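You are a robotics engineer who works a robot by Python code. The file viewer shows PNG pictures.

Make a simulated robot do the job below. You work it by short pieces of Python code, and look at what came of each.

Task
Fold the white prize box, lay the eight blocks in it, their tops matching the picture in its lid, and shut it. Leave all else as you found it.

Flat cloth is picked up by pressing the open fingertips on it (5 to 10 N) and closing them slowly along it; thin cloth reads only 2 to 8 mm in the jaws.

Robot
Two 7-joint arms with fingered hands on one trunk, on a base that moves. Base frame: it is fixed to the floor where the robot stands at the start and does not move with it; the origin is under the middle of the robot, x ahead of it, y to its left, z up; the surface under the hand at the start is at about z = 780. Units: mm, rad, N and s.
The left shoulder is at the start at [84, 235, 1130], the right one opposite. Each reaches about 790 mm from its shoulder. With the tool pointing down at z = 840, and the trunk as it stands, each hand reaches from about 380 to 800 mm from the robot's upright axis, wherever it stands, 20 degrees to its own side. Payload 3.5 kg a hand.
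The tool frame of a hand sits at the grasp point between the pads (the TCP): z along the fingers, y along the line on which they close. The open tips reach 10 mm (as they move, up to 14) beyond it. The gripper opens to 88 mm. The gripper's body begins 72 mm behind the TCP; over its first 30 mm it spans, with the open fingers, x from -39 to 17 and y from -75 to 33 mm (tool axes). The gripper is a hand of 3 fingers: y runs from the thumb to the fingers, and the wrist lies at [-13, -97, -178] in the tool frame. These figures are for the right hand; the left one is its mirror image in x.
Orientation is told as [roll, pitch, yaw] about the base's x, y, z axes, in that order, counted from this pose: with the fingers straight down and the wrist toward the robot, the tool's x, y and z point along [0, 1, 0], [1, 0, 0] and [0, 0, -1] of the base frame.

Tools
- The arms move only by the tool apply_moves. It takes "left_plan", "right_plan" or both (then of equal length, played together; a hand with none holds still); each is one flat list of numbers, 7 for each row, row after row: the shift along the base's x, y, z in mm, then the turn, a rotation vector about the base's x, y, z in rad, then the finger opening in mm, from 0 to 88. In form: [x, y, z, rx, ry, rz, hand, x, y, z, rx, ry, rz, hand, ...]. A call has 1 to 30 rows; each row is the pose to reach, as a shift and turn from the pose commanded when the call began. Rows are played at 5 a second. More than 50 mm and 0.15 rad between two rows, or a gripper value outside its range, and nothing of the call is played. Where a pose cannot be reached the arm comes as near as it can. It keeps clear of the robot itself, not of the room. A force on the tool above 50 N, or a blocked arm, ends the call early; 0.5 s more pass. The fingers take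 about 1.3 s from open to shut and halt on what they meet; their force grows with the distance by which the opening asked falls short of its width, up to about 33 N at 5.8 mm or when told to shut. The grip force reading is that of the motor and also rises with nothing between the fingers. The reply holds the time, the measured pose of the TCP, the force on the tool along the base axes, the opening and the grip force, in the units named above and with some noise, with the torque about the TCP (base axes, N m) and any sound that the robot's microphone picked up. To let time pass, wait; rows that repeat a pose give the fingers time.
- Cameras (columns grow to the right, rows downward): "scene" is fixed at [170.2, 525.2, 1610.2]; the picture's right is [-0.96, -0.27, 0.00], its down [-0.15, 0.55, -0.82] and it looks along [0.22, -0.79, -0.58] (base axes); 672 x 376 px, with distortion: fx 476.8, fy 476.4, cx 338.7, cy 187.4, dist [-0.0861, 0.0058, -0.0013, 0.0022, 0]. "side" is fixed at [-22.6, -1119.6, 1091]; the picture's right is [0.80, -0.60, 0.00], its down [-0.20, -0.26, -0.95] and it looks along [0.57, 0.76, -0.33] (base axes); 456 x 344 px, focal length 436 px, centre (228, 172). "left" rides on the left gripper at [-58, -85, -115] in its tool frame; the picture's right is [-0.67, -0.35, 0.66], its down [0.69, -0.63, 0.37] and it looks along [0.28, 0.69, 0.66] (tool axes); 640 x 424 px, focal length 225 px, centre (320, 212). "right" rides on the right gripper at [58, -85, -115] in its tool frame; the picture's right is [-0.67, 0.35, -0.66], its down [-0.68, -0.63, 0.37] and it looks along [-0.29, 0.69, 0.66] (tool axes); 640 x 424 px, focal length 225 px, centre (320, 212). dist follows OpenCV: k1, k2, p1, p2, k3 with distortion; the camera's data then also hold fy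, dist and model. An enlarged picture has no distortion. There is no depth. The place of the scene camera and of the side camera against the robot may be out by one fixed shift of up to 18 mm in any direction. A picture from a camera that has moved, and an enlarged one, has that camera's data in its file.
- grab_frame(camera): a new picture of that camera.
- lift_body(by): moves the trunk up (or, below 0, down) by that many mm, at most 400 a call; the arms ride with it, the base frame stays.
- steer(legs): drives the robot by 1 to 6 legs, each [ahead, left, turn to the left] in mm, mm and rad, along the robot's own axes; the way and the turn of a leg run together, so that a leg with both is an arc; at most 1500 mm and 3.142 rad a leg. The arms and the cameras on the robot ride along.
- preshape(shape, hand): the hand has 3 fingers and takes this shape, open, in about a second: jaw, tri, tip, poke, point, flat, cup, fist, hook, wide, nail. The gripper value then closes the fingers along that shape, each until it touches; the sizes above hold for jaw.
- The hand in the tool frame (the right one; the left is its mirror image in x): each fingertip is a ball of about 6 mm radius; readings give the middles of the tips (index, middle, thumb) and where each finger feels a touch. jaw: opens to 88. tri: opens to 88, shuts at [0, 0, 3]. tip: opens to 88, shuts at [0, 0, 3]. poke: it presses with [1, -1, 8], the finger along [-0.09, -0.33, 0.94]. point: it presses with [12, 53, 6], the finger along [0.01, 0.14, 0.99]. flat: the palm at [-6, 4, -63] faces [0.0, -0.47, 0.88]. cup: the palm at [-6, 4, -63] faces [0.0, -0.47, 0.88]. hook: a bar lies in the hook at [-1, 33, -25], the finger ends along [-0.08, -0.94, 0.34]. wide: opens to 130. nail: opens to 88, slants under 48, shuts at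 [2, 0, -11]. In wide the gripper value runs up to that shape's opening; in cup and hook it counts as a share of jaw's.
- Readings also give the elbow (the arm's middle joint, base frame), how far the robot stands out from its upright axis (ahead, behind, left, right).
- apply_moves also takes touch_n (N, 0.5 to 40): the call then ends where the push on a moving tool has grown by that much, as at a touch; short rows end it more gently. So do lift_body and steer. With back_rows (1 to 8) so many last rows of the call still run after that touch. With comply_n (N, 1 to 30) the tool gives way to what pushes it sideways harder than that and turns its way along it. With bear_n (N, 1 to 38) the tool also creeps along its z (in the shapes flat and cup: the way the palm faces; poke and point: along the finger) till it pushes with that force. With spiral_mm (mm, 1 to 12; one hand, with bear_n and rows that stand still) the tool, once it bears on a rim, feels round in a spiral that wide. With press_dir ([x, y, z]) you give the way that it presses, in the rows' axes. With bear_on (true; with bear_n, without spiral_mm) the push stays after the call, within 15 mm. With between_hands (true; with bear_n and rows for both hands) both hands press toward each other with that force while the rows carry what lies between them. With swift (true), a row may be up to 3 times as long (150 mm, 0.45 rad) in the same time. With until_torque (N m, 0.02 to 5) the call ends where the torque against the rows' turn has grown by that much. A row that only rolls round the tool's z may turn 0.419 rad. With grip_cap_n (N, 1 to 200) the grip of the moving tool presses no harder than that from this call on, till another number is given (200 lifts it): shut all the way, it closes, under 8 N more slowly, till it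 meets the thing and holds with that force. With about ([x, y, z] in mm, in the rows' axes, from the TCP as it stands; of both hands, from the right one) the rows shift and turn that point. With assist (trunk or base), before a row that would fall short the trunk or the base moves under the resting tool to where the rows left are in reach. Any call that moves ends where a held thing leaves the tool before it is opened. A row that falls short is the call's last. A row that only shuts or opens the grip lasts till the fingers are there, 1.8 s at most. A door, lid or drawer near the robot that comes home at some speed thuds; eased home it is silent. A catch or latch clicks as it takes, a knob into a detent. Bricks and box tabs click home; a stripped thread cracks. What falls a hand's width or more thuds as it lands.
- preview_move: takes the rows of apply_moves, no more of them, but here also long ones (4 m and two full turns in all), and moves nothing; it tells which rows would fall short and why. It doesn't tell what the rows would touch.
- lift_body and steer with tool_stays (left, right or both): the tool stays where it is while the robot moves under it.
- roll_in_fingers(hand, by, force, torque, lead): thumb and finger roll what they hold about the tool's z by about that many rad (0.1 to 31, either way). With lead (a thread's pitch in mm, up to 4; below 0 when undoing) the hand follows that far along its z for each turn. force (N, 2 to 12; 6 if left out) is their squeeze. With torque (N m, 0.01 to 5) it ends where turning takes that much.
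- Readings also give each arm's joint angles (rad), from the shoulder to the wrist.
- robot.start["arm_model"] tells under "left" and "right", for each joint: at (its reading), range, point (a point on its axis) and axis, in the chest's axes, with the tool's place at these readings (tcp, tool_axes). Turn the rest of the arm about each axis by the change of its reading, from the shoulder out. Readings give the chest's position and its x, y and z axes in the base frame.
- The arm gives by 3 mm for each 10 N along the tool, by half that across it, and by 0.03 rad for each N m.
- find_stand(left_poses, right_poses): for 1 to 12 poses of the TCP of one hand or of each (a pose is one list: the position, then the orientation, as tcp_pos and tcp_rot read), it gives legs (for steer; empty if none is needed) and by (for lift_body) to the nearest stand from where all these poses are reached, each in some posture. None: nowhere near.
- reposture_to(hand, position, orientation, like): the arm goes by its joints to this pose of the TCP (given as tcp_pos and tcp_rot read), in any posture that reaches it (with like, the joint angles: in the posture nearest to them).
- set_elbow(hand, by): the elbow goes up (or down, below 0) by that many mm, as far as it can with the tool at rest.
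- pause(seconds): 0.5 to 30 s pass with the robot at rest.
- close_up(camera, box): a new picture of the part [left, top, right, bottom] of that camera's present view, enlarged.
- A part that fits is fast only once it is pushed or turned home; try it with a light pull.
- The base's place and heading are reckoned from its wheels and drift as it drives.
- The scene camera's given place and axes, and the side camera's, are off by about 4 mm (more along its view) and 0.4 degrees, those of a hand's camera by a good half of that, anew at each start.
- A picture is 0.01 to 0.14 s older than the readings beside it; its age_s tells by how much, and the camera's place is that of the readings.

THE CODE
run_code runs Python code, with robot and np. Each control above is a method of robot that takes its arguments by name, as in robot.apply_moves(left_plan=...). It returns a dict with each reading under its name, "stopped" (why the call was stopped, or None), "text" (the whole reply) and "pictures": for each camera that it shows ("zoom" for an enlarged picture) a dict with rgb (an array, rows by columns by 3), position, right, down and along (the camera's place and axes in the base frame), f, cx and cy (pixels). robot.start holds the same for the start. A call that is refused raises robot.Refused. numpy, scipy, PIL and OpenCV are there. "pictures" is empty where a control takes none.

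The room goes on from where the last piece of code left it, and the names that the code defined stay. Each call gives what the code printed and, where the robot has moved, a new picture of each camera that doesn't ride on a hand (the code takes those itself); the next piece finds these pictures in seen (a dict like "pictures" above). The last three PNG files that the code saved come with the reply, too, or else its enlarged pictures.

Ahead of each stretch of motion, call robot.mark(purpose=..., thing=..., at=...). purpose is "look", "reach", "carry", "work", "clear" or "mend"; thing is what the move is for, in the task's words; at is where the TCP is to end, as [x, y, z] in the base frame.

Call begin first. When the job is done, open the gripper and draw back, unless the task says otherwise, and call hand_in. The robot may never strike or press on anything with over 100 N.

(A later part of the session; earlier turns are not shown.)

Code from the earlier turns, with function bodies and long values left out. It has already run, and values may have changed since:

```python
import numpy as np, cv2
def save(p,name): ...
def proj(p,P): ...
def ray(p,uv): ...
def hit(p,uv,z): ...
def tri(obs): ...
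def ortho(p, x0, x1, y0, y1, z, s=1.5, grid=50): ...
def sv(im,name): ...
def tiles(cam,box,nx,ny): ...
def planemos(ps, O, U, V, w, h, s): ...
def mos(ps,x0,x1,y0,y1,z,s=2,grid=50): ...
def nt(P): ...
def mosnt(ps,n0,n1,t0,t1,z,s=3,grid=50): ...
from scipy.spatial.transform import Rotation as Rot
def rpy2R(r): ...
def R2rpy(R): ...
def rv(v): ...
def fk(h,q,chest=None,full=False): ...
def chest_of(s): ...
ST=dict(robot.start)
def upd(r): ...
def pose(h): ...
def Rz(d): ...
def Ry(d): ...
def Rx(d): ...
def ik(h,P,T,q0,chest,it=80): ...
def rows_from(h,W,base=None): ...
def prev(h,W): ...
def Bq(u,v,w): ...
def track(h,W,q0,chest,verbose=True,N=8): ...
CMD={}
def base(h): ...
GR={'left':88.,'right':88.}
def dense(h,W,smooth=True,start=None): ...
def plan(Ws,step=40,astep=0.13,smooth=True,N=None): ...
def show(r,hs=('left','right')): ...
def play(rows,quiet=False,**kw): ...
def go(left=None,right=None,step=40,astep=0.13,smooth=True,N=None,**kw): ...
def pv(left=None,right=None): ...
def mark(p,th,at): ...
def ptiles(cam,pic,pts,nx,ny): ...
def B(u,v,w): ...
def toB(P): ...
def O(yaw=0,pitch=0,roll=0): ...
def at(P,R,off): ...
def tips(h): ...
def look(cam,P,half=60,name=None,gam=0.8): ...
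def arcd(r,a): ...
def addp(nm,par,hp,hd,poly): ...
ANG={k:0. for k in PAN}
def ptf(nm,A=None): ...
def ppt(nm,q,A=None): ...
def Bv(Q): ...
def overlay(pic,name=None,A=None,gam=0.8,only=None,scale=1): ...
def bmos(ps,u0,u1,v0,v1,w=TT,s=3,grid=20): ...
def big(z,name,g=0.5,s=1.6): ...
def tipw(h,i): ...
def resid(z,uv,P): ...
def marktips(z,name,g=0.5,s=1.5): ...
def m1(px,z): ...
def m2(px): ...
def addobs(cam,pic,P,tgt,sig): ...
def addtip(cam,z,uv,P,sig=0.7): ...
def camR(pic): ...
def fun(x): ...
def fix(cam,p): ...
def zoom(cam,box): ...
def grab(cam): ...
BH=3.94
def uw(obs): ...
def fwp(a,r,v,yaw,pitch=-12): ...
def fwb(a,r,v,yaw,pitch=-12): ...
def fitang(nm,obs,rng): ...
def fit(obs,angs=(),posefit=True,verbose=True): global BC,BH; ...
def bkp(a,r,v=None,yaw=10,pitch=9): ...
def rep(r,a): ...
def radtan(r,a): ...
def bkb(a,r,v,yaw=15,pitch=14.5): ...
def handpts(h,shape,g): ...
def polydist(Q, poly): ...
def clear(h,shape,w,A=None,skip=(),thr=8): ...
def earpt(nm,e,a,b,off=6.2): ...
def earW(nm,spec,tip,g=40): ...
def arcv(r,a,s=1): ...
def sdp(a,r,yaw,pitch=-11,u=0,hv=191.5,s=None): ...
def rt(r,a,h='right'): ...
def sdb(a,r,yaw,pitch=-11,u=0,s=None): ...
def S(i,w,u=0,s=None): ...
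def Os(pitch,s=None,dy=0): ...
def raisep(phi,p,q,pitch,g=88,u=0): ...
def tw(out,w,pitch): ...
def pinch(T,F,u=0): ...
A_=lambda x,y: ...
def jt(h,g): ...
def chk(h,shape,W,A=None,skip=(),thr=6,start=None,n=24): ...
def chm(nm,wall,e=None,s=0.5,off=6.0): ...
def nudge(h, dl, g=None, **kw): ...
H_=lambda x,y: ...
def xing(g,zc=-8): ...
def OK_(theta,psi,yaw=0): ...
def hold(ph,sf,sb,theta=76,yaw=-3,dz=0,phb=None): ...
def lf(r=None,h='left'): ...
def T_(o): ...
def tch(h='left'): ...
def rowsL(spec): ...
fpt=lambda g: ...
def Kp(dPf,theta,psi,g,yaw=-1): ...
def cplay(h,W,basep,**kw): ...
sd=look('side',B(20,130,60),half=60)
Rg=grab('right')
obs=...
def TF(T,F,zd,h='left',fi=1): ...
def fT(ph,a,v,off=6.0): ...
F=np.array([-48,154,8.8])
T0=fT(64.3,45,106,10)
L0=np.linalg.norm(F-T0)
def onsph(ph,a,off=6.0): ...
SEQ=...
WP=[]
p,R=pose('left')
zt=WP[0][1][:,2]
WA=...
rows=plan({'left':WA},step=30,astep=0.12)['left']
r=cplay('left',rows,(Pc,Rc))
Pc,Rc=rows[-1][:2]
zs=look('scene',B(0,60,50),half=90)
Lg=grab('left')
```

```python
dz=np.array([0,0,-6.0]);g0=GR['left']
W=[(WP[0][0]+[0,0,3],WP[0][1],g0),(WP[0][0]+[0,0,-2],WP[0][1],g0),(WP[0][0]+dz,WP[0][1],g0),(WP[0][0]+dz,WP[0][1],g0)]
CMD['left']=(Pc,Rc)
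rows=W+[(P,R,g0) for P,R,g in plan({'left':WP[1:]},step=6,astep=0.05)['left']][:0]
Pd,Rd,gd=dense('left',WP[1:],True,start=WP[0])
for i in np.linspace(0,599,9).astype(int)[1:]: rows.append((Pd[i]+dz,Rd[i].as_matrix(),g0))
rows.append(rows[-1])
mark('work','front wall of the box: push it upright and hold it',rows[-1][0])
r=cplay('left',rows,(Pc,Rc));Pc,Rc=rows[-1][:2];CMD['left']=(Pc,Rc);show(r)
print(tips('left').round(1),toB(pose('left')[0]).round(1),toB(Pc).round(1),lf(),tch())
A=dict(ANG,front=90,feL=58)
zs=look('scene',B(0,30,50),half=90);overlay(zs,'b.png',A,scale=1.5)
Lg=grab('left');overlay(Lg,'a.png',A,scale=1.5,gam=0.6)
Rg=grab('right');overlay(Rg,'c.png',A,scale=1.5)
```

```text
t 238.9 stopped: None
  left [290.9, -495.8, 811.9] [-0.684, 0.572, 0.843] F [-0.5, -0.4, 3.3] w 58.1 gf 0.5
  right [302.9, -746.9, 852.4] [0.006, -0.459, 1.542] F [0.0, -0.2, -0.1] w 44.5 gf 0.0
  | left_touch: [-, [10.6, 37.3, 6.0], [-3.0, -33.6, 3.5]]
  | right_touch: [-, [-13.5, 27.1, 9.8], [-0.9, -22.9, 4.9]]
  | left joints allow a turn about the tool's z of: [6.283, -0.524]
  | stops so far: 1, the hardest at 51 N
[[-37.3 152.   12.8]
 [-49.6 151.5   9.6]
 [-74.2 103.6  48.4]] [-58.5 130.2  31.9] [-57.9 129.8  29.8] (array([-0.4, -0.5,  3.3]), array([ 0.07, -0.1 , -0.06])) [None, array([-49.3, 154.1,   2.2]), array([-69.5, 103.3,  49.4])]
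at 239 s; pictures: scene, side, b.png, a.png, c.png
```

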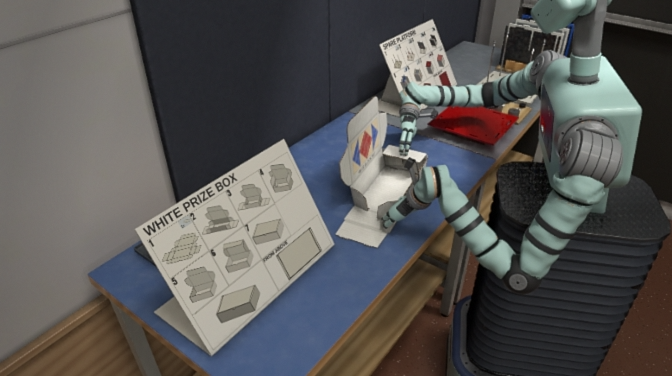

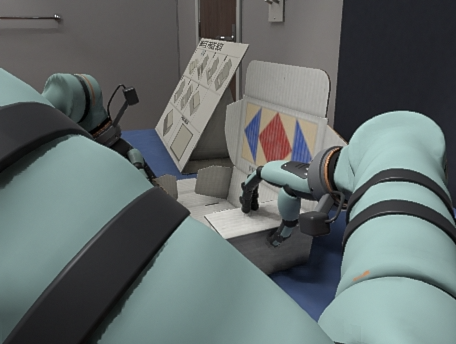

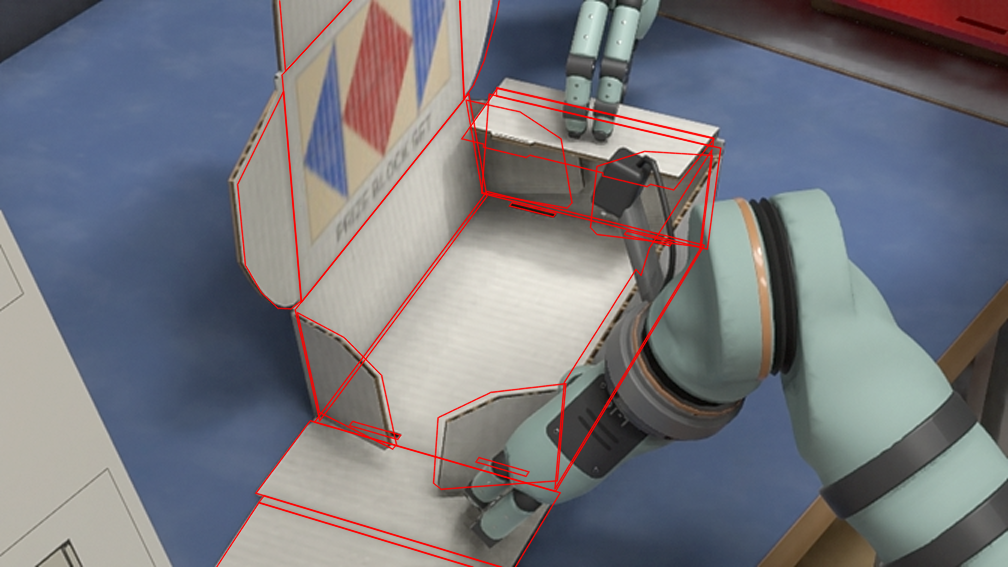

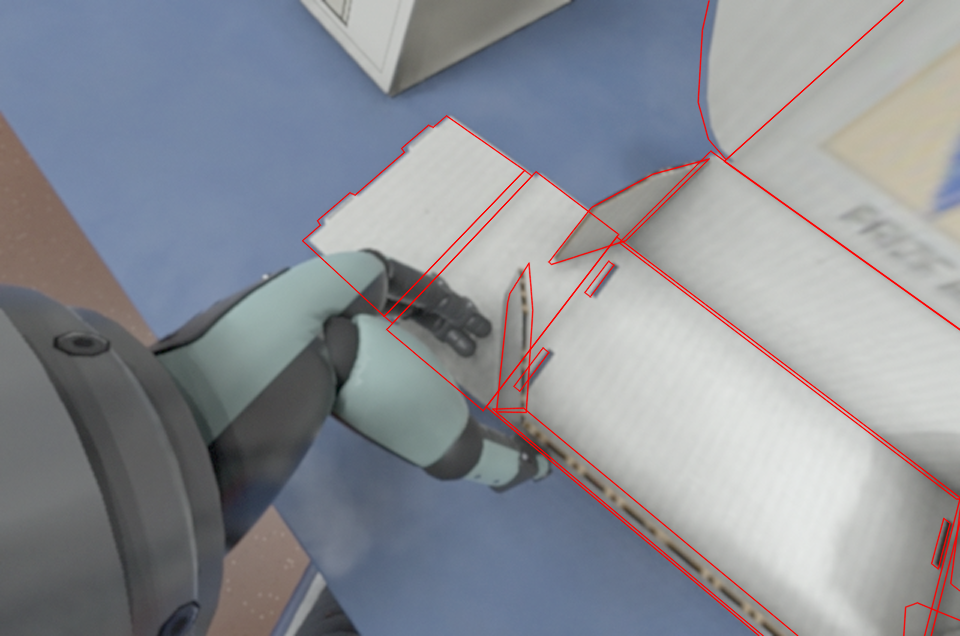

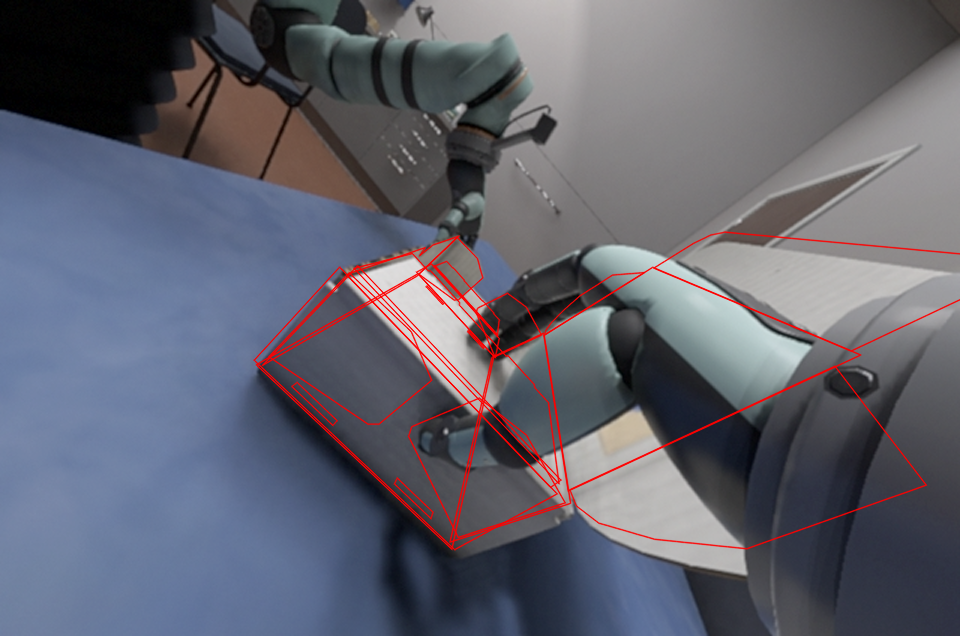

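```python
ANG['front']=88;ANG['feL']=58
CMD.pop('right',None);GR['right']=44
WR=[pinch((-6.5,56),(45,82)),pinch((-6.5,53),(44.5,74)),pinch((-6.5,50),(43,64))]
for w in WR: print(toB(w[0]).round(1),np.degrees(R2rpy(w[1])).round(1),round(w[2],1))
print(pv(right=WR))
mark('work','right inner wall of the box: roll it down over the ears',WR[-1][0])
r=go(right=WR,step=5,astep=0.05,touch_n=15);print(tips('right').round(1),lf(h='right'),lf())
zs=look('scene',B(0,-30,50),half=70);overlay(zs,'b.png',scale=1.5,only=['base'])
sd=look('side',B(0,-60,60),half=70);overlay(sd,'c.png',scale=2,gam=0.7,only=['base'])
Rg=grab('right');overlay(Rg,'a.png',scale=1.5,only=['base'])
```

```text
[   0.  -105.5   73.5] [  0.  -26.8  79.5] 45.7
[   0.  -105.4   68.1] [  0.  -22.4  79.5] 43.2
[   0.  -105.6   61.8] [ -0.  -15.8  79.5] 39.4
['every row is in reach']
t 241.0 stopped: None
  right [304.8, -739.6, 842.5] [0.002, -0.28, 1.388] F [-0.3, -0.6, 1.8] w 36.5 gf 0.2
  | left_touch: [-, [10.8, 39.2, 4.8], [-4.2, -33.0, 3.3]]
  | right_touch: [[5.3, 21.2, 6.9], -, -]
  | right joints allow a turn about the tool's z of: [2.269, -3.84]
  | stops so far: 1, the hardest at 51 N
[[  -5.1  -84.2   65.5]
 [   8.3  -81.2   66.2]
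 [  -0.8 -128.8   53.7]] (array([-0.2, -0.6,  1.8]), array([ 0.03,  0.03, -0.04])) (array([-0.2,  1.3,  5.3]), array([ 0.2 , -0.05, -0.04]))
at 241 s; pictures: scene, side, b.png, c.png, a.png
```

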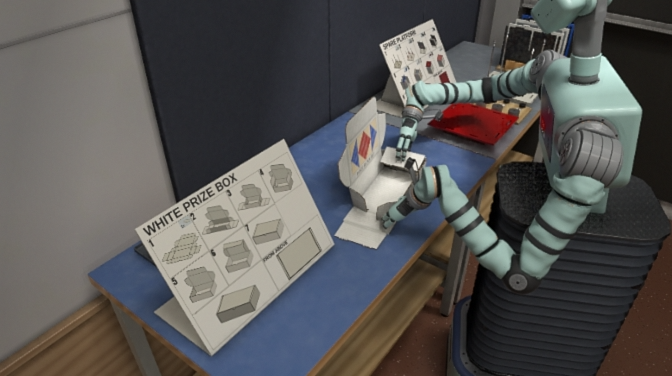

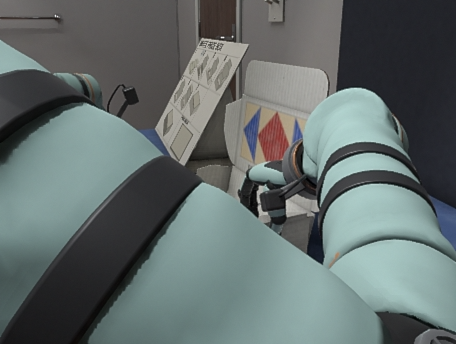

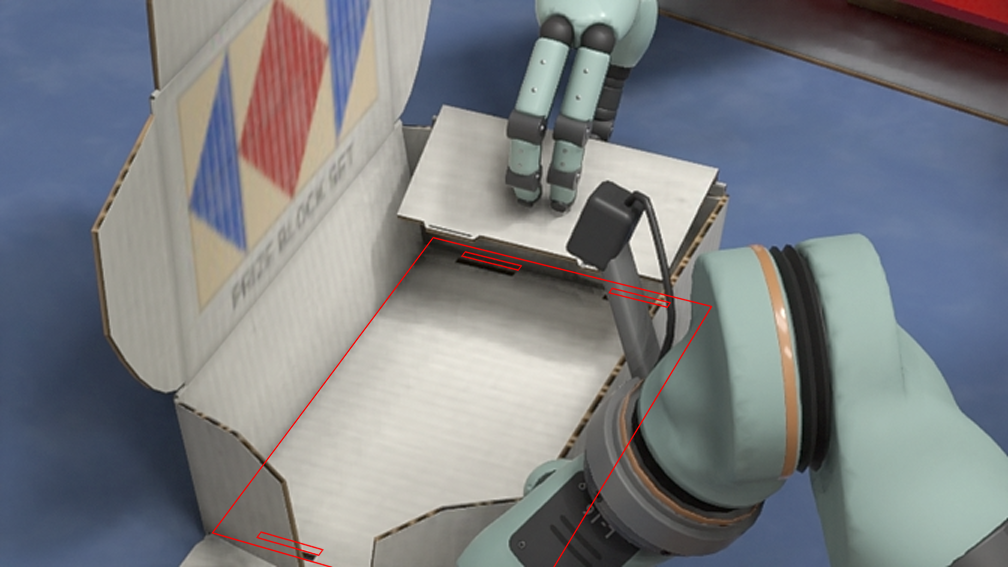

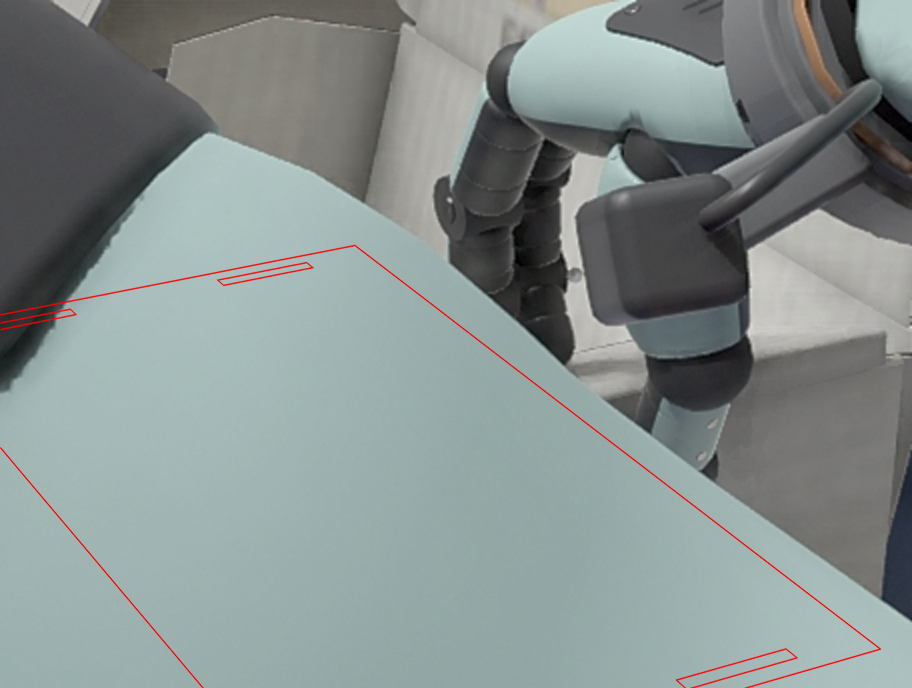

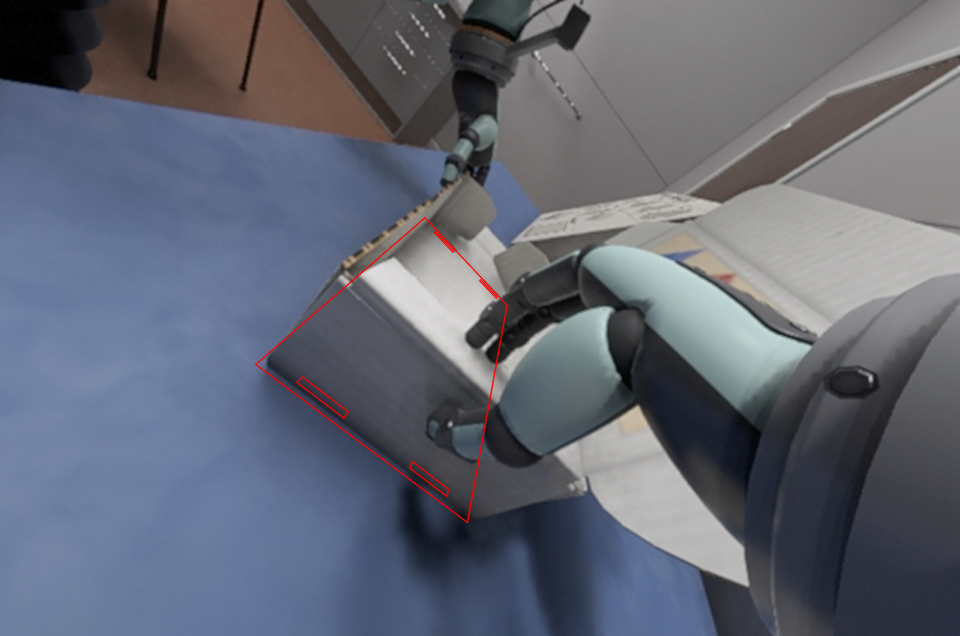

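```python
WR=[pinch((-6,46),(40.5,51)),pinch((-6,42),(35,39))]
for w in WR: print(toB(w[0]).round(1),np.degrees(R2rpy(w[1])).round(1),round(w[2],1))
r=go(right=WR,step=5,astep=0.05,touch_n=15);print(tips('right').round(1),lf(h='right'),lf())
zs=look('scene',B(0,-30,50),half=70);overlay(zs,'b.png',scale=1.5,only=['base'])
Rg=grab('right');overlay(Rg,'a.png',scale=1.5,only=['base'])
Lg=look('left',B(0,-110,40),half=110);overlay(Lg,'c.png',scale=1.5,only=['base'])
```

```text
[  -0.  -105.8   53.5] [ 0.  -6.1 79.5] 34.8
[   0.  -107.6   45.5] [ 0.   4.2 79.5] 29.1
t 243.4 stopped: stopped in row 8 (right hand): the force on the tool changed by as much as was asked; the commanded pose now lies on the row's line, as far along as the tool got
  right [306.9, -738.5, 834.1] [0.0, 0.027, 1.386] F [0.3, 1.5, 2.4] w 31.4 gf 4.5
  | left_touch: [-, [11.3, 39.7, 5.2], [-3.8, -34.0, 3.6]]
  | right_touch: [[5.7, 20.1, 7.4], [-11.4, 22.6, 8.8], [0.7, -13.1, 1.6]]
  | right joints allow a turn about the tool's z of: [1.745, -4.189]
  | stops so far: 1, the hardest at 51 N
  | stopped in row 8 (right hand): the force on the tool changed by as much as was asked; the commanded pose now lies on the row's line, as far along as the tool got
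[[  -3.7  -83.5   51. ]
 [  11.4  -81.6   50.2]
 [   1.1 -122.8   52.9]] (array([0. , 1.5, 2.4]), array([ 0.15, -0.01,  0.02])) (array([-0.1, -0. ,  2.9]), array([ 0.09, -0.12, -0.06]))
at 243 s; pictures: scene, side, b.png, a.png, c.png
```

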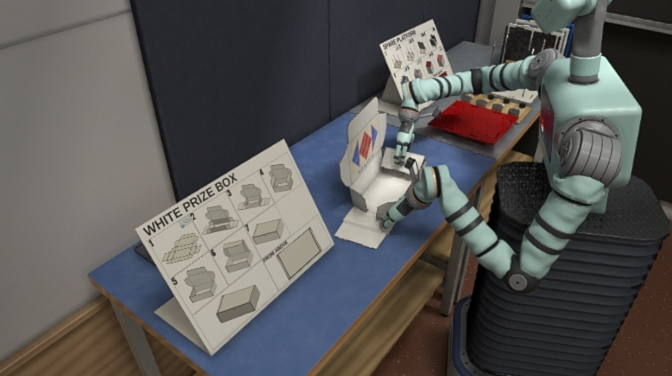

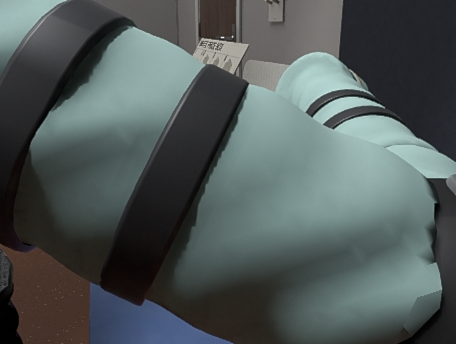

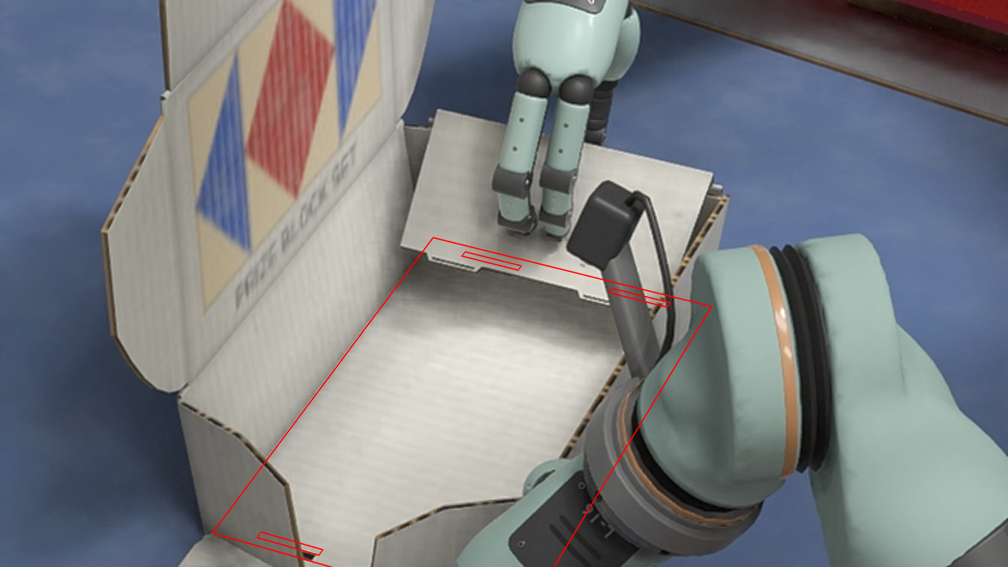

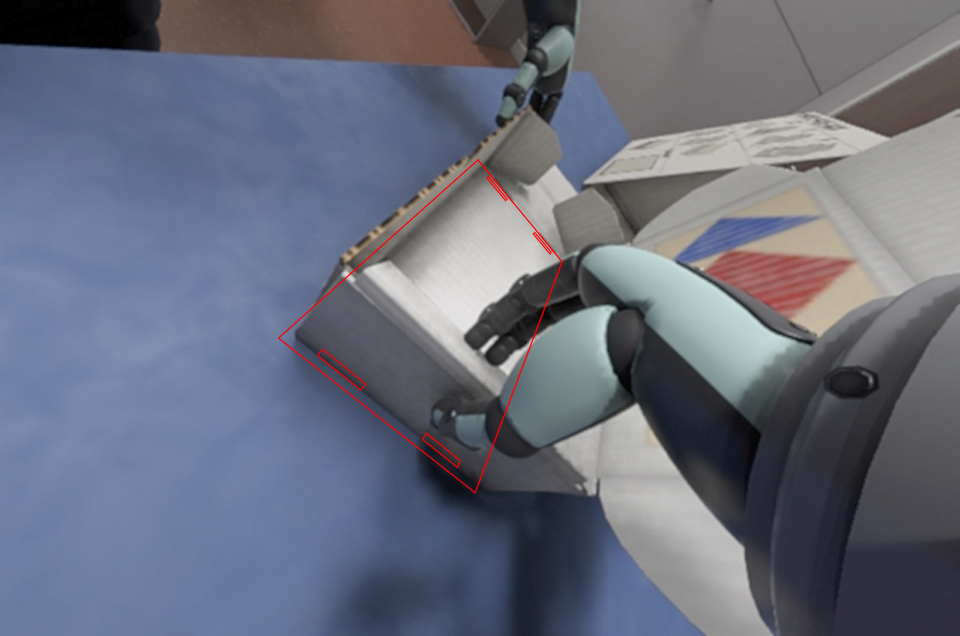

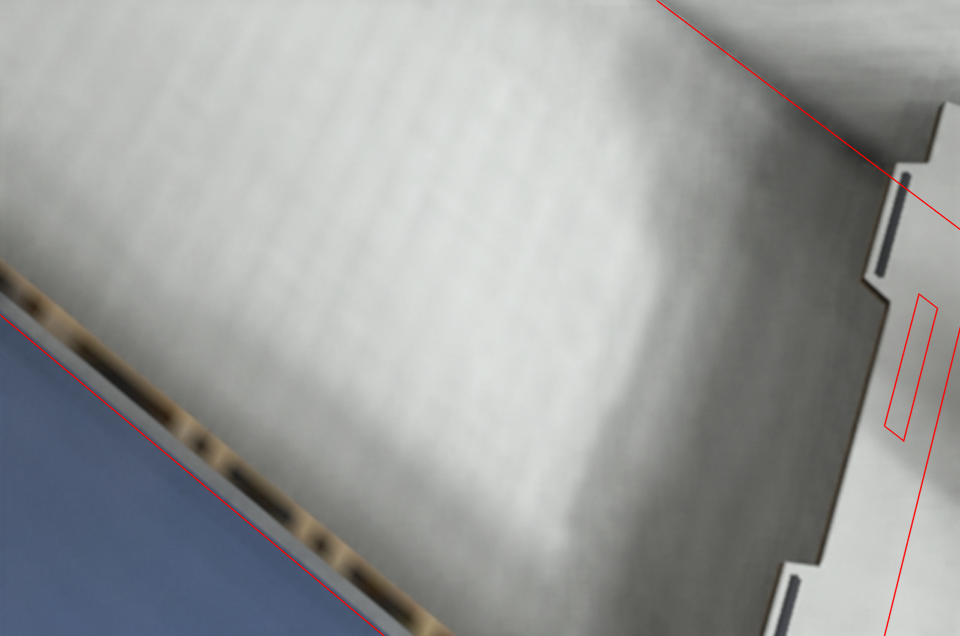

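```python
R2=zoom('right',[190,150,310,240]);sv((255*(np.asarray(R2['rgb'])/255.)**0.7).astype(np.uint8),'a.png')
R3=zoom('right',[290,270,420,350]);sv((255*(np.asarray(R3['rgb'])/255.)**0.7).astype(np.uint8),'c.png')
obs=[(zs,'base',(66,123),A_(213,535)),(zs,'back',(133.5,119.5,1.4),A_(180,398)),(zs,'back',(133.5,-119.5,2.8),A_(400,121)),(zs,'front',(-132.5,-119.5,1.4),A_(724,198)),
(Rg,'outR',(-68.5,-189,0),A_(343,277)),(Rg,'outR',(68.5,-189,0),A_(579,487)),(Rg,'outR',(-68.5,-123,0),A_(295,337)),(Rg,'outR',(68.5,-123,0),A_(478,490)),(Rg,'back',(133.5,-119.5,1.4),A_(597,491)),
(zs,'inR',(61,-257.8,0),A_(402,245)),(zs,'inR',(-64,-195,0),A_(713,173)),(zs,'inR',(64,-195,0),A_(437,110)),(Lg,'inR',(61,-257.8,0),A_(945,103)),(Lg,'inR',(22,-261,0),A_(866,278)),(Lg,'inR',(-22,-261,0),A_(786,563)),(zs,'wingL',(189,167.6,1.4),A_(115,332)),(zs,'wingL',(234,167.5,1.4),A_(106,232))]
ANG.update(outR=94,ridR=20,inR=110)
fit(obs,angs=('front','back','outR','ridR','inR','lid'))
print(tips('right').round(1),tch('right'))
overlay(zs,'b.png',scale=1.5)
```

```text
[ 327.5 -629.9  780. ] -9.91 {'front': np.float64(85.5), 'back': np.float64(78.2), 'outR': np.float64(90.9), 'ridR': np.float64(-5.8), 'inR': np.float64(141.9), 'lid': np.float64(6.2)} res [3.7 0.8 2.  3.1 3.  0.4 4.3 3.4 1.5 0.9 0.6 1.7 0.5 2.3 1.8 2.7 1.4]
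[[  -6.4  -88.4   51. ]
 [   8.7  -86.8   50.2]
 [  -2.1 -127.8   52.9]] [array([ -7. , -90.6,  46.2]), array([ 10.1, -88.3,  44.7]), array([  -2.4, -123.7,   52.9])]
at 243 s; pictures: a.png, c.png, b.png
```

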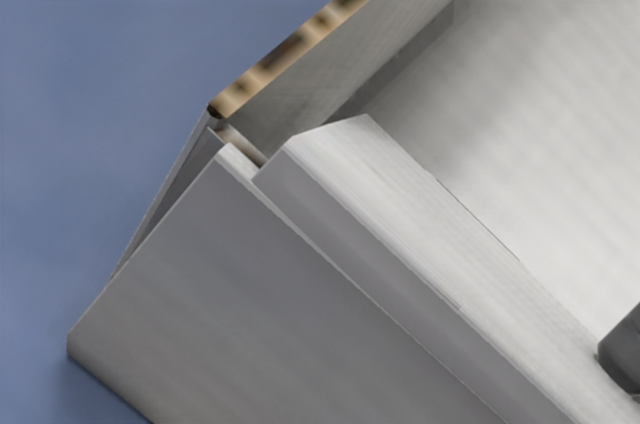

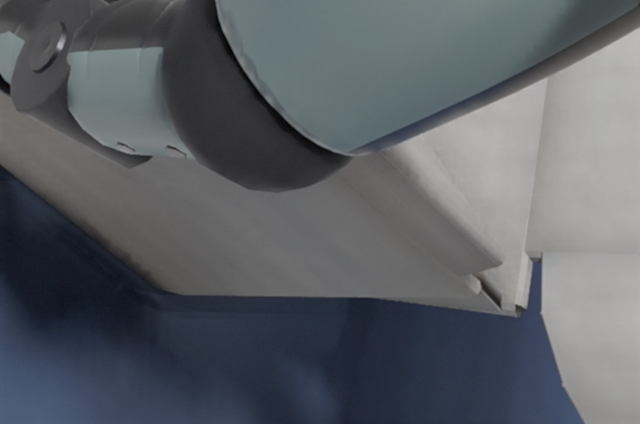

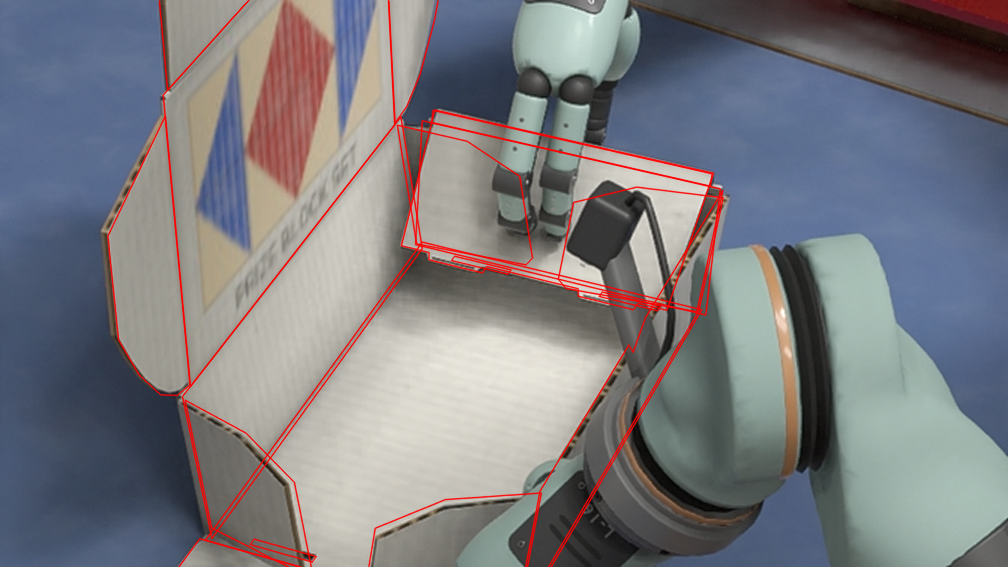

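```python
CMD.pop('right',None);GR['right']=31.5
WR=[pinch((-7.5,50),(35.5,51)),pinch((-7.5,42),(35.5,51)),pinch((-6.5,35),(35,50.5))]
for w in WR: print(toB(w[0]).round(1),np.degrees(R2rpy(w[1])).round(1),round(w[2],1))
mark('work','right inner wall of the box: roll it down over the ears',WR[-1][0])
r=go(right=WR,step=6,astep=0.08,grip_cap_n=16);print(tips('right').round(1),lf(h='right'),tch('right'))
WR=[pinch((-6,35),(31.5,46.5)),pinch((-5,35),(27,43))]
r=go(right=WR,step=3,astep=0.04);print(tips('right').round(1),lf(h='right'),tch('right'))
zs=look('scene',B(0,-30,50),half=70);overlay(zs,'b.png',scale=1.5)
Rg=grab('right');overlay(Rg,'a.png',scale=1.5,only=['base'])
```

```text
[   0.  -108.6   55.5] [ 0.  -1.3 80.1] 31.0
[  -0.  -109.5   51.4] [  0.  -11.8  80.1] 31.9
[   0.  -110.    47.4] [  0.  -20.5  80.1] 32.3
t 244.9 stopped: None
  right [307.2, -739.1, 826.5] [0.0, -0.355, 1.397] F [0.7, -0.6, 2.8] w 33.9 gf 0.1
  | left_touch: [-, [11.9, 38.6, 5.1], [-3.5, -33.6, 3.9]]
  | right_touch: [[5.9, 20.3, 5.1], [-10.5, 19.8, 5.2], [-0.5, -13.7, 3.3]]
  | right joints allow a turn about the tool's z of: [2.443, -3.84]
  | stops so far: 1, the hardest at 51 N
[[  -6.4  -88.    50.8]
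 [   8.4  -87.2   53.1]
 [  -1.3 -128.    38.2]] (array([ 0.8, -0.5,  2.8]), array([ 0.03,  0.02, -0.04])) [array([ -7.1, -90.3,  48.8]), array([  9.3, -90.7,  48.5]), array([  -0.7, -122.8,   38.6])]
t 245.9 stopped: None
  right [306.7, -739.1, 825.2] [-0.002, -0.253, 1.397] F [0.4, 1.8, 9.1] w 29.7 gf 15.9
  | left_touch: [-, [11.0, 38.7, 4.5], [-4.6, -34.1, 3.7]]
  | right_touch: [[5.1, 18.3, 4.4], [-11.4, 20.9, 8.1], [-0.2, -13.4, 3.9]]
  | right joints allow a turn about the tool's z of: [2.443, -3.84]
  | stops so far: 1, the hardest at 51 N
[[  -6.9  -89.2   47.8]
 [   7.8  -88.9   48.5]
 [  -1.1 -126.8   39.3]] (array([0.1, 1.8, 9.1]), array([ 0.23, -0.04, -0.02])) [array([ -6.7, -92.3,  45.5]), array([  9.8, -88.9,  42.6]), array([  -1.5, -123.2,   38.1])]
at 246 s; pictures: scene, side, b.png, a.png
```

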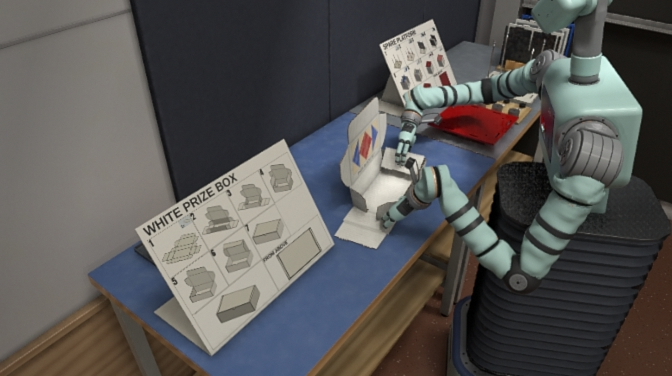

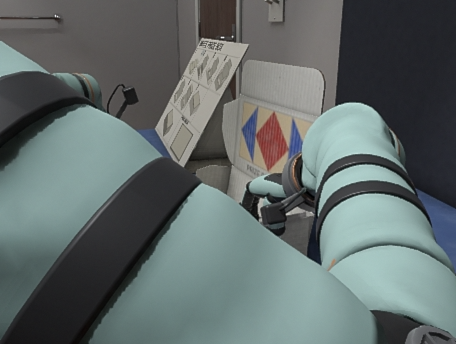

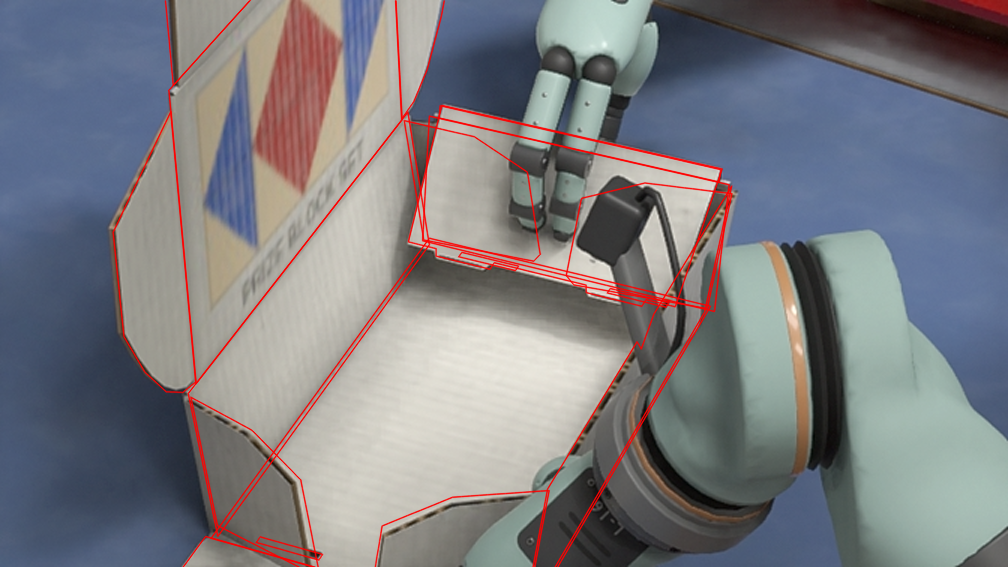

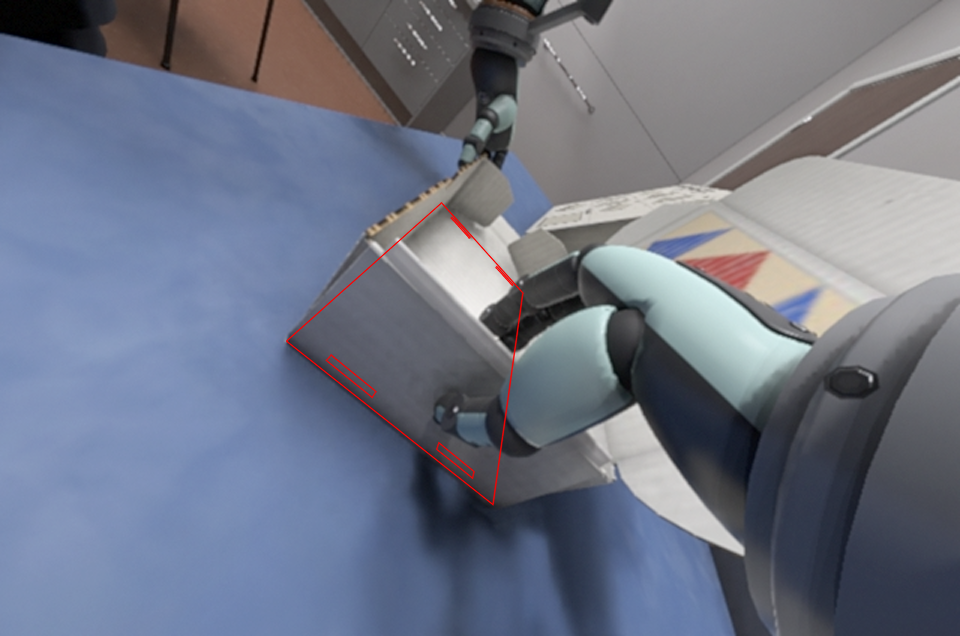

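```python
WRe=[pinch((-6.5,36),(34,51)),pinch((-6.5,37),(37.5,54.5))]
mark('mend','front and back walls of the box: bring both fully upright',WP[2][0])
back=[]
Pd,Rd,gd=dense('left',[WP[3],WP[2]],True,start=WP[4])
BCo=np.array([324.7,-634.5,780])
for i in np.linspace(0,599,8).astype(int)[1:]: back.append((Pd[i]+dz,Rd[i].as_matrix(),g0))
rr=plan({'right':WRe},N=7)['right']
r=upd(robot.apply_moves(left_plan=rows_from('left',back,(Pc,Rc)),right_plan=rows_from('right',rr,base('right'))));show(r)
Pc,Rc=back[-1][:2];CMD['left']=(Pc,Rc);CMD['right']=rr[-1][:2];GR['right']=rr[-1][2]
print(tips('left').round(1),tips('right').round(1))
zs=look('scene',B(0,40,50),half=90);overlay(zs,'b.png',scale=1.5)
Lg=grab('left');overlay(Lg,'a.png',scale=1.5,gam=0.6)
```

```text
t 248.6 stopped: None
  left [283.5, -493.3, 811.8] [-0.833, 0.426, 0.664] F [-1.0, -1.2, 4.3] w 61.0 gf 0.1
  right [306.8, -737.2, 828.6] [0.002, -0.373, 1.4] F [0.2, -0.4, 1.0] w 36.4 gf 0.2
  | left_touch: [-, [11.9, 35.4, 9.0], -]
  | right_touch: [[4.0, 22.2, 6.0], -, [0.0, -16.2, 4.0]]
  | left joints allow a turn about the tool's z of: [5.934, -0.698]
  | right joints allow a turn about the tool's z of: [2.443, -3.84]
  | stops so far: 1, the hardest at 51 N
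[[-39.8 147.8  17.8]
 [-50.9 150.   10.4]
 [-89.3 100.   44.5]] [[  -5.6  -84.    55.6]
 [   8.1  -83.7   55.8]
 [  -1.5 -128.9   37.9]]
at 249 s; pictures: scene, side, b.png, a.png
```

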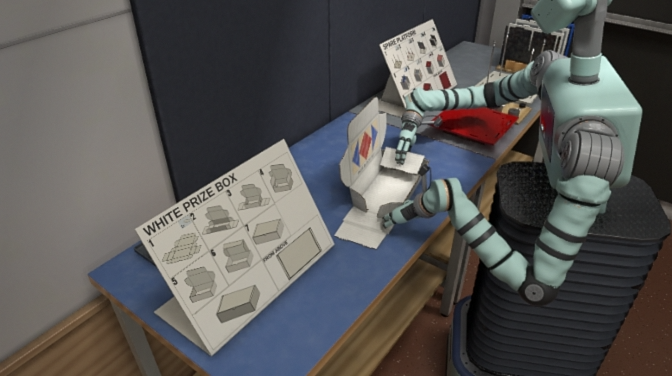

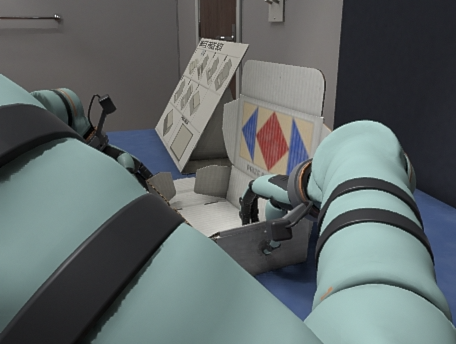

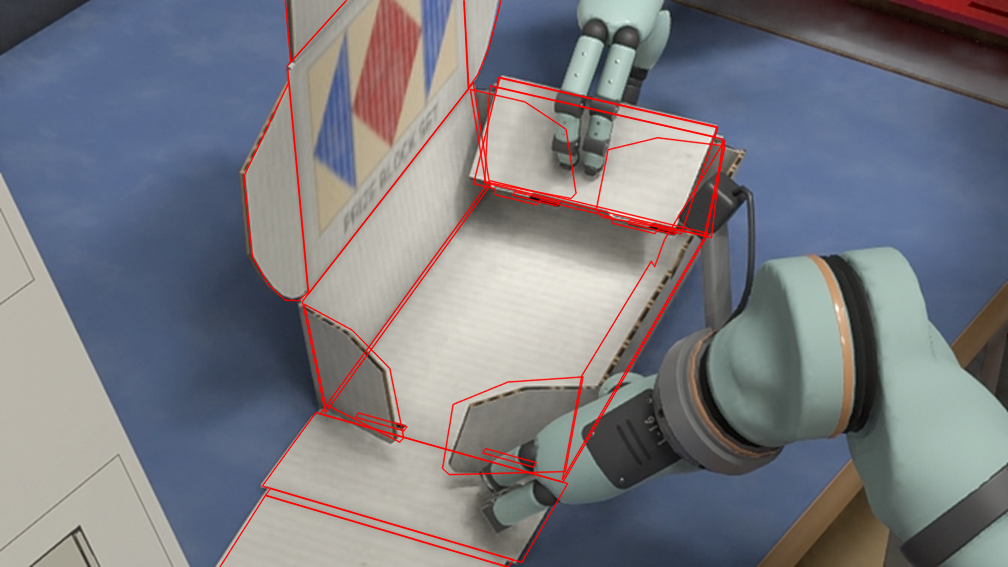

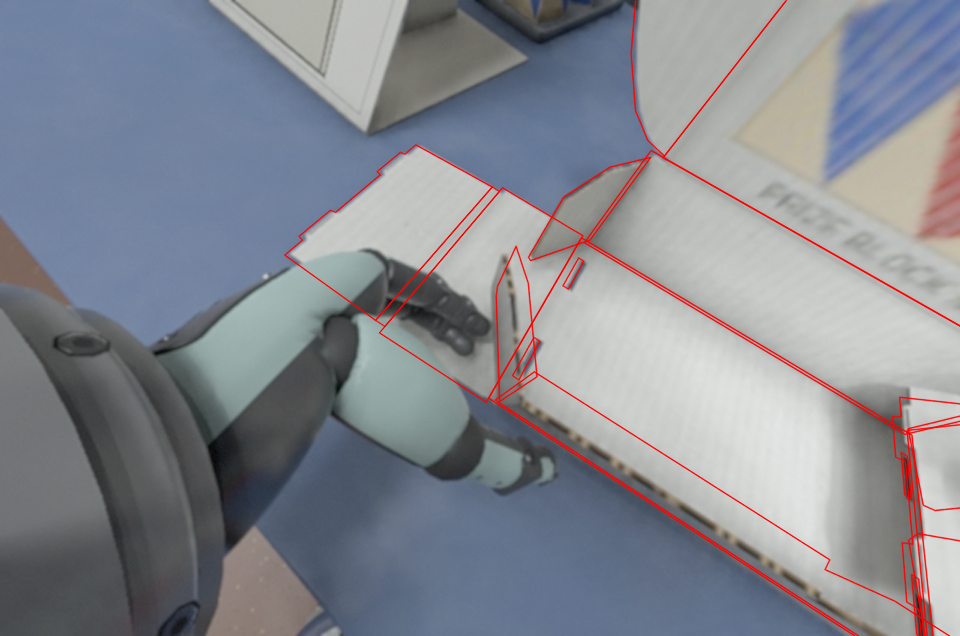

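```python
sd=look('side',B(0,130,60),half=55);overlay(sd,'c.png',scale=2,gam=0.7,only=['base'])
obs=[(zs,'outL',(68.5,189),A_(264,487)),(Lg,'inL',(61,257.8),A_(416,145)),(Lg,'inL',(-61,257.8),A_(288,256)),(Lg,'base',(35,116),A_(575,274)),(Lg,'base',(-35,116),A_(529,360)),
(zs,'back',(133.5,119.5,1.4),A_(300,303)),(zs,'back',(133.5,-119.5,2.8),A_(474,91)),(zs,'beL',(115,181.5,1.4),A_(385,370)),(Lg,'back',(133.5,119.5,2.8),A_(653,150)),
(zs,'front',(-132.5,-119.5,1.4),A_(744,151)),(zs,'front',(-132.5,119.5,1.4),A_(598,387)),(zs,'feL',(-115,181.5,1.4),A_(470,405)),(zs,'feL',(-128.3,156,1.4),A_(523,387)),(Lg,'front',(-132.5,119.5,1.4),A_(518,398)),(Lg,'feL',(-115,181.5,1.4),A_(504,257)),
(zs,'wingL',(189,167.6,1.4),A_(249,255)),(zs,'wingL',(234,167.5,1.4),A_(242,174)),(zs,'inR',(-64,-195,0),A_(718,126)),(zs,'inR',(64,-195,0),A_(500,77)),(zs,'inR',(61,-257.8,0),A_(469,176))]
fit(obs,angs=('feL','beL','front','back','lid','outR','inR'))
for nm,f in(('feL',-1),('beL',1)): print(nm,[ppt(nm,(f*a,b,1.4)).round(1) for a,b in((130.5,119),(128.3,156),(115,181.5))])
print(tips('right').round(1))
overlay(sd,'c.png',scale=2,gam=0.7,only=['base','feL','beL']);overlay(zs,'b.png',scale=1.5)
```

```text
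[ 326.4 -629.7  780. ] -10.13 {'feL': np.float64(55.8), 'beL': np.float64(62.5), 'front': np.float64(78.5), 'back': np.float64(77.4), 'lid': np.float64(7.1), 'outR': np.float64(92.0), 'inR': np.float64(128.4)} res [0.7 0.2 1.7 0.9 1.7 1.  4.7 0.  0.7 2.3 2.4 0.5 1.6 0.5 3.5 0.7 0.7 0.8
 0.3 0.2]
feL [array([-78.5, 118.8,  64.7]), array([-48. , 139.6,  68.6]), array([-24.7, 153.9,  59.8])]
beL [array([ 79.6, 118.7,  64.4]), array([ 47.1, 135.8,  69.4]), array([ 22.1, 147.6,  61.4])]
[[-4.200e+00 -8.400e+01  5.560e+01]
 [ 9.500e+00 -8.360e+01  5.580e+01]
 [ 1.000e-01 -1.289e+02  3.790e+01]]
at 249 s; pictures: c.png, b.png
```

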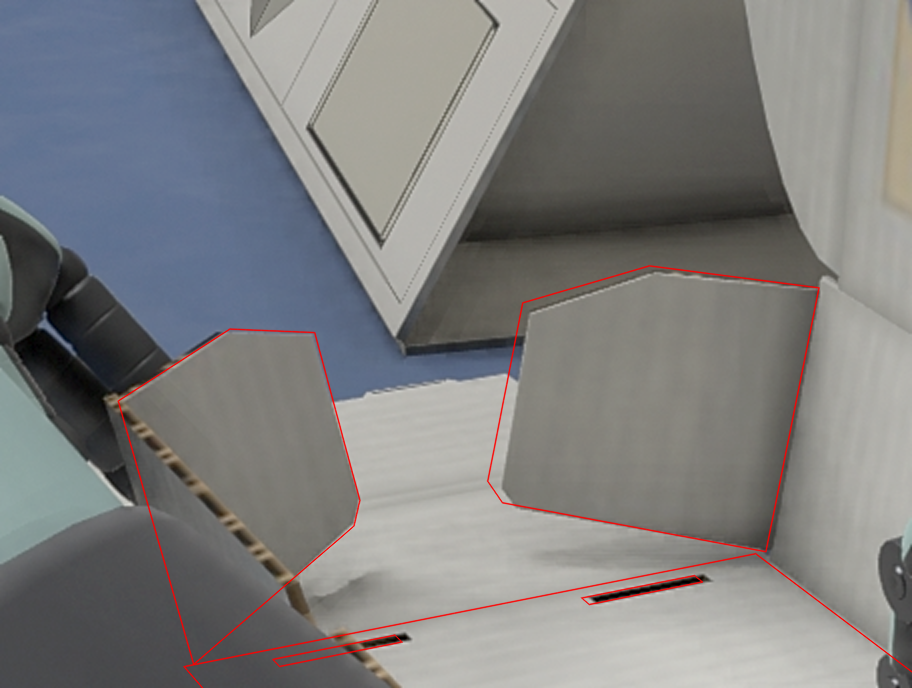

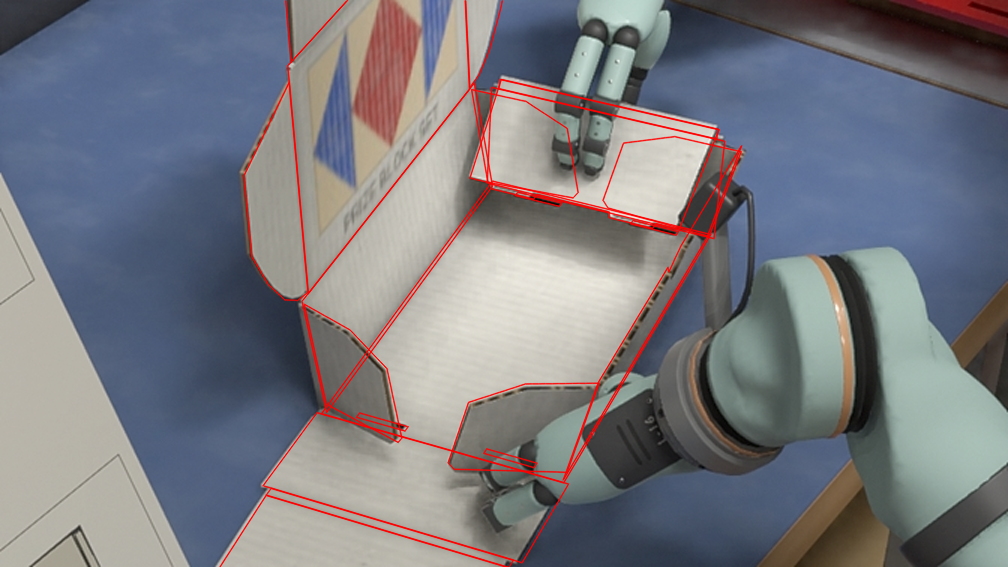

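```python
ANG['feL']=69;ANG['beL']=69
_x=xing
def xing(g,zc=-6): return _x(g,zc)
HW=[]
for ph,phb in((78.5,77.4),(83,82.5),(87,87),(91,91)):
    w,x,f=hold(ph,0.35,0.5,theta=82,yaw=2,dz=-1.3,phb=phb);HW.append(w)
    print(ph,x.round(1),np.round(f,1),'wrist',toB(w[0]+w[1]@[13,-97,-178]).round())
gK=round(HW[0][2]);R76=OK_(76,5,2)
p,R=pose('left');zt=R[:,2]
uK=toB(HW[0][0])[0]
W=[(Pc-22*zt+[0,0,16],Rc,60),(B(-38,182,56),OK_(66,-8,14),54),(B(uK-2,176,58),R76,gK),(B(uK,152,58),R76,gK),(B(uK,133,59),R76,gK),(B(uK,131,72),OK_(79,5,2),gK),(HW[0][0]+[0,0,9],HW[0][1],gK)]
print(chk('left','jaw',W[:3],dict(ANG,feL=56,beL=62),start=(Pc,Rc,60),n=50),[toB(w[0]+w[1]@[13,-97,-178]).round() for w in W],toB(W[-1][0]))
print(pv(left=W))
mark('mend','tops of both left ears: lay the fingers across them',W[-1][0])
rows=plan({'left':W},step=16,astep=0.12)['left']
r=cplay('left',rows,(Pc,Rc));show(r,('left',))
if r['stopped']: Pc,Rc=pose('left')
else: Pc,Rc=rows[-1][:2]
CMD['left']=(Pc,Rc)
print(tips('left').round(1),toB(pose('left')[0]).round(1),toB(Pc).round(1),lf())
sd=look('side',B(0,130,60),half=50);overlay(sd,'c.png',scale=2,gam=0.7,only=['base','feL','beL'])
zs=look('scene',B(0,120,60),half=55);overlay(zs,'b.png',scale=1.5,only=['feL','front','beL','base'],gam=0.6)
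L2=zoom('left',[220,180,460,400]);overlay(L2,'a.png',scale=1.5,only=['feL','front','beL'],gam=0.6)
```

```text
78.5 [ -3.  130.3  75.6   7.1  44.8] [ 0.  -0.  -0.   0.   0.  -0.2] wrist [-104.  307.   74.]
83 [ -3.6 130.3  72.5   8.   31.3] [ 0.  -0.  -0.   0.   0.  -0.2] wrist [-104.  307.   70.]
87 [ -4.1 130.3  69.3   9.   19.8] [ 0.  -0.  -0.   0.  -0.  -0.1] wrist [-104.  307.   65.]
91 [ -4.4 130.3  65.9  11.    9.3] [ 0.  -0.  -0.   0.  -0.  -0.1] wrist [-103.  308.   58.]
{'front/th0': (5, 0), 'feL/ix0': (0, 0), 'outL/ix0': (4, 0), 'outL/md0': (-5, 0), 'outL/md1': (2, 0), 'table/md0': (-2, 0), 'table/md1': (5, 0)} [array([-208.,  202.,  195.]), array([-172.,  316.,  129.]), array([-107.,  350.,   80.]), array([-105.,  326.,   80.]), array([-105.,  307.,   81.]), array([-105.,  306.,   85.]), array([-104.,  307.,   83.])] [ -3.  130.3  83.3]
['every row is in reach']
t 252.3 stopped: None
  left [346.2, -500.2, 866.8] [-1.426, -0.121, -0.165] F [0.2, -0.1, 0.5] w 45.0 gf 0.0
  | right_touch: [[4.9, 20.2, 6.3], [-8.9, 20.2, 6.6], [0.0, -15.8, 5.2]]
  | left joints allow a turn about the tool's z of: [1.222, -2.443]
  | stops so far: 1, the hardest at 51 N
[[ 24.6 127.2  95.3]
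 [ 25.3 130.   80.2]
 [-32.2 128.1  82.2]] [ -3.3 131.   86.8] [ -3.  130.3  83.3] (array([ 0.2, -0.1,  0.5]), array([ 0.02, -0.01,  0.01]))
at 252 s; pictures: scene, side, c.png, b.png, a.png
```

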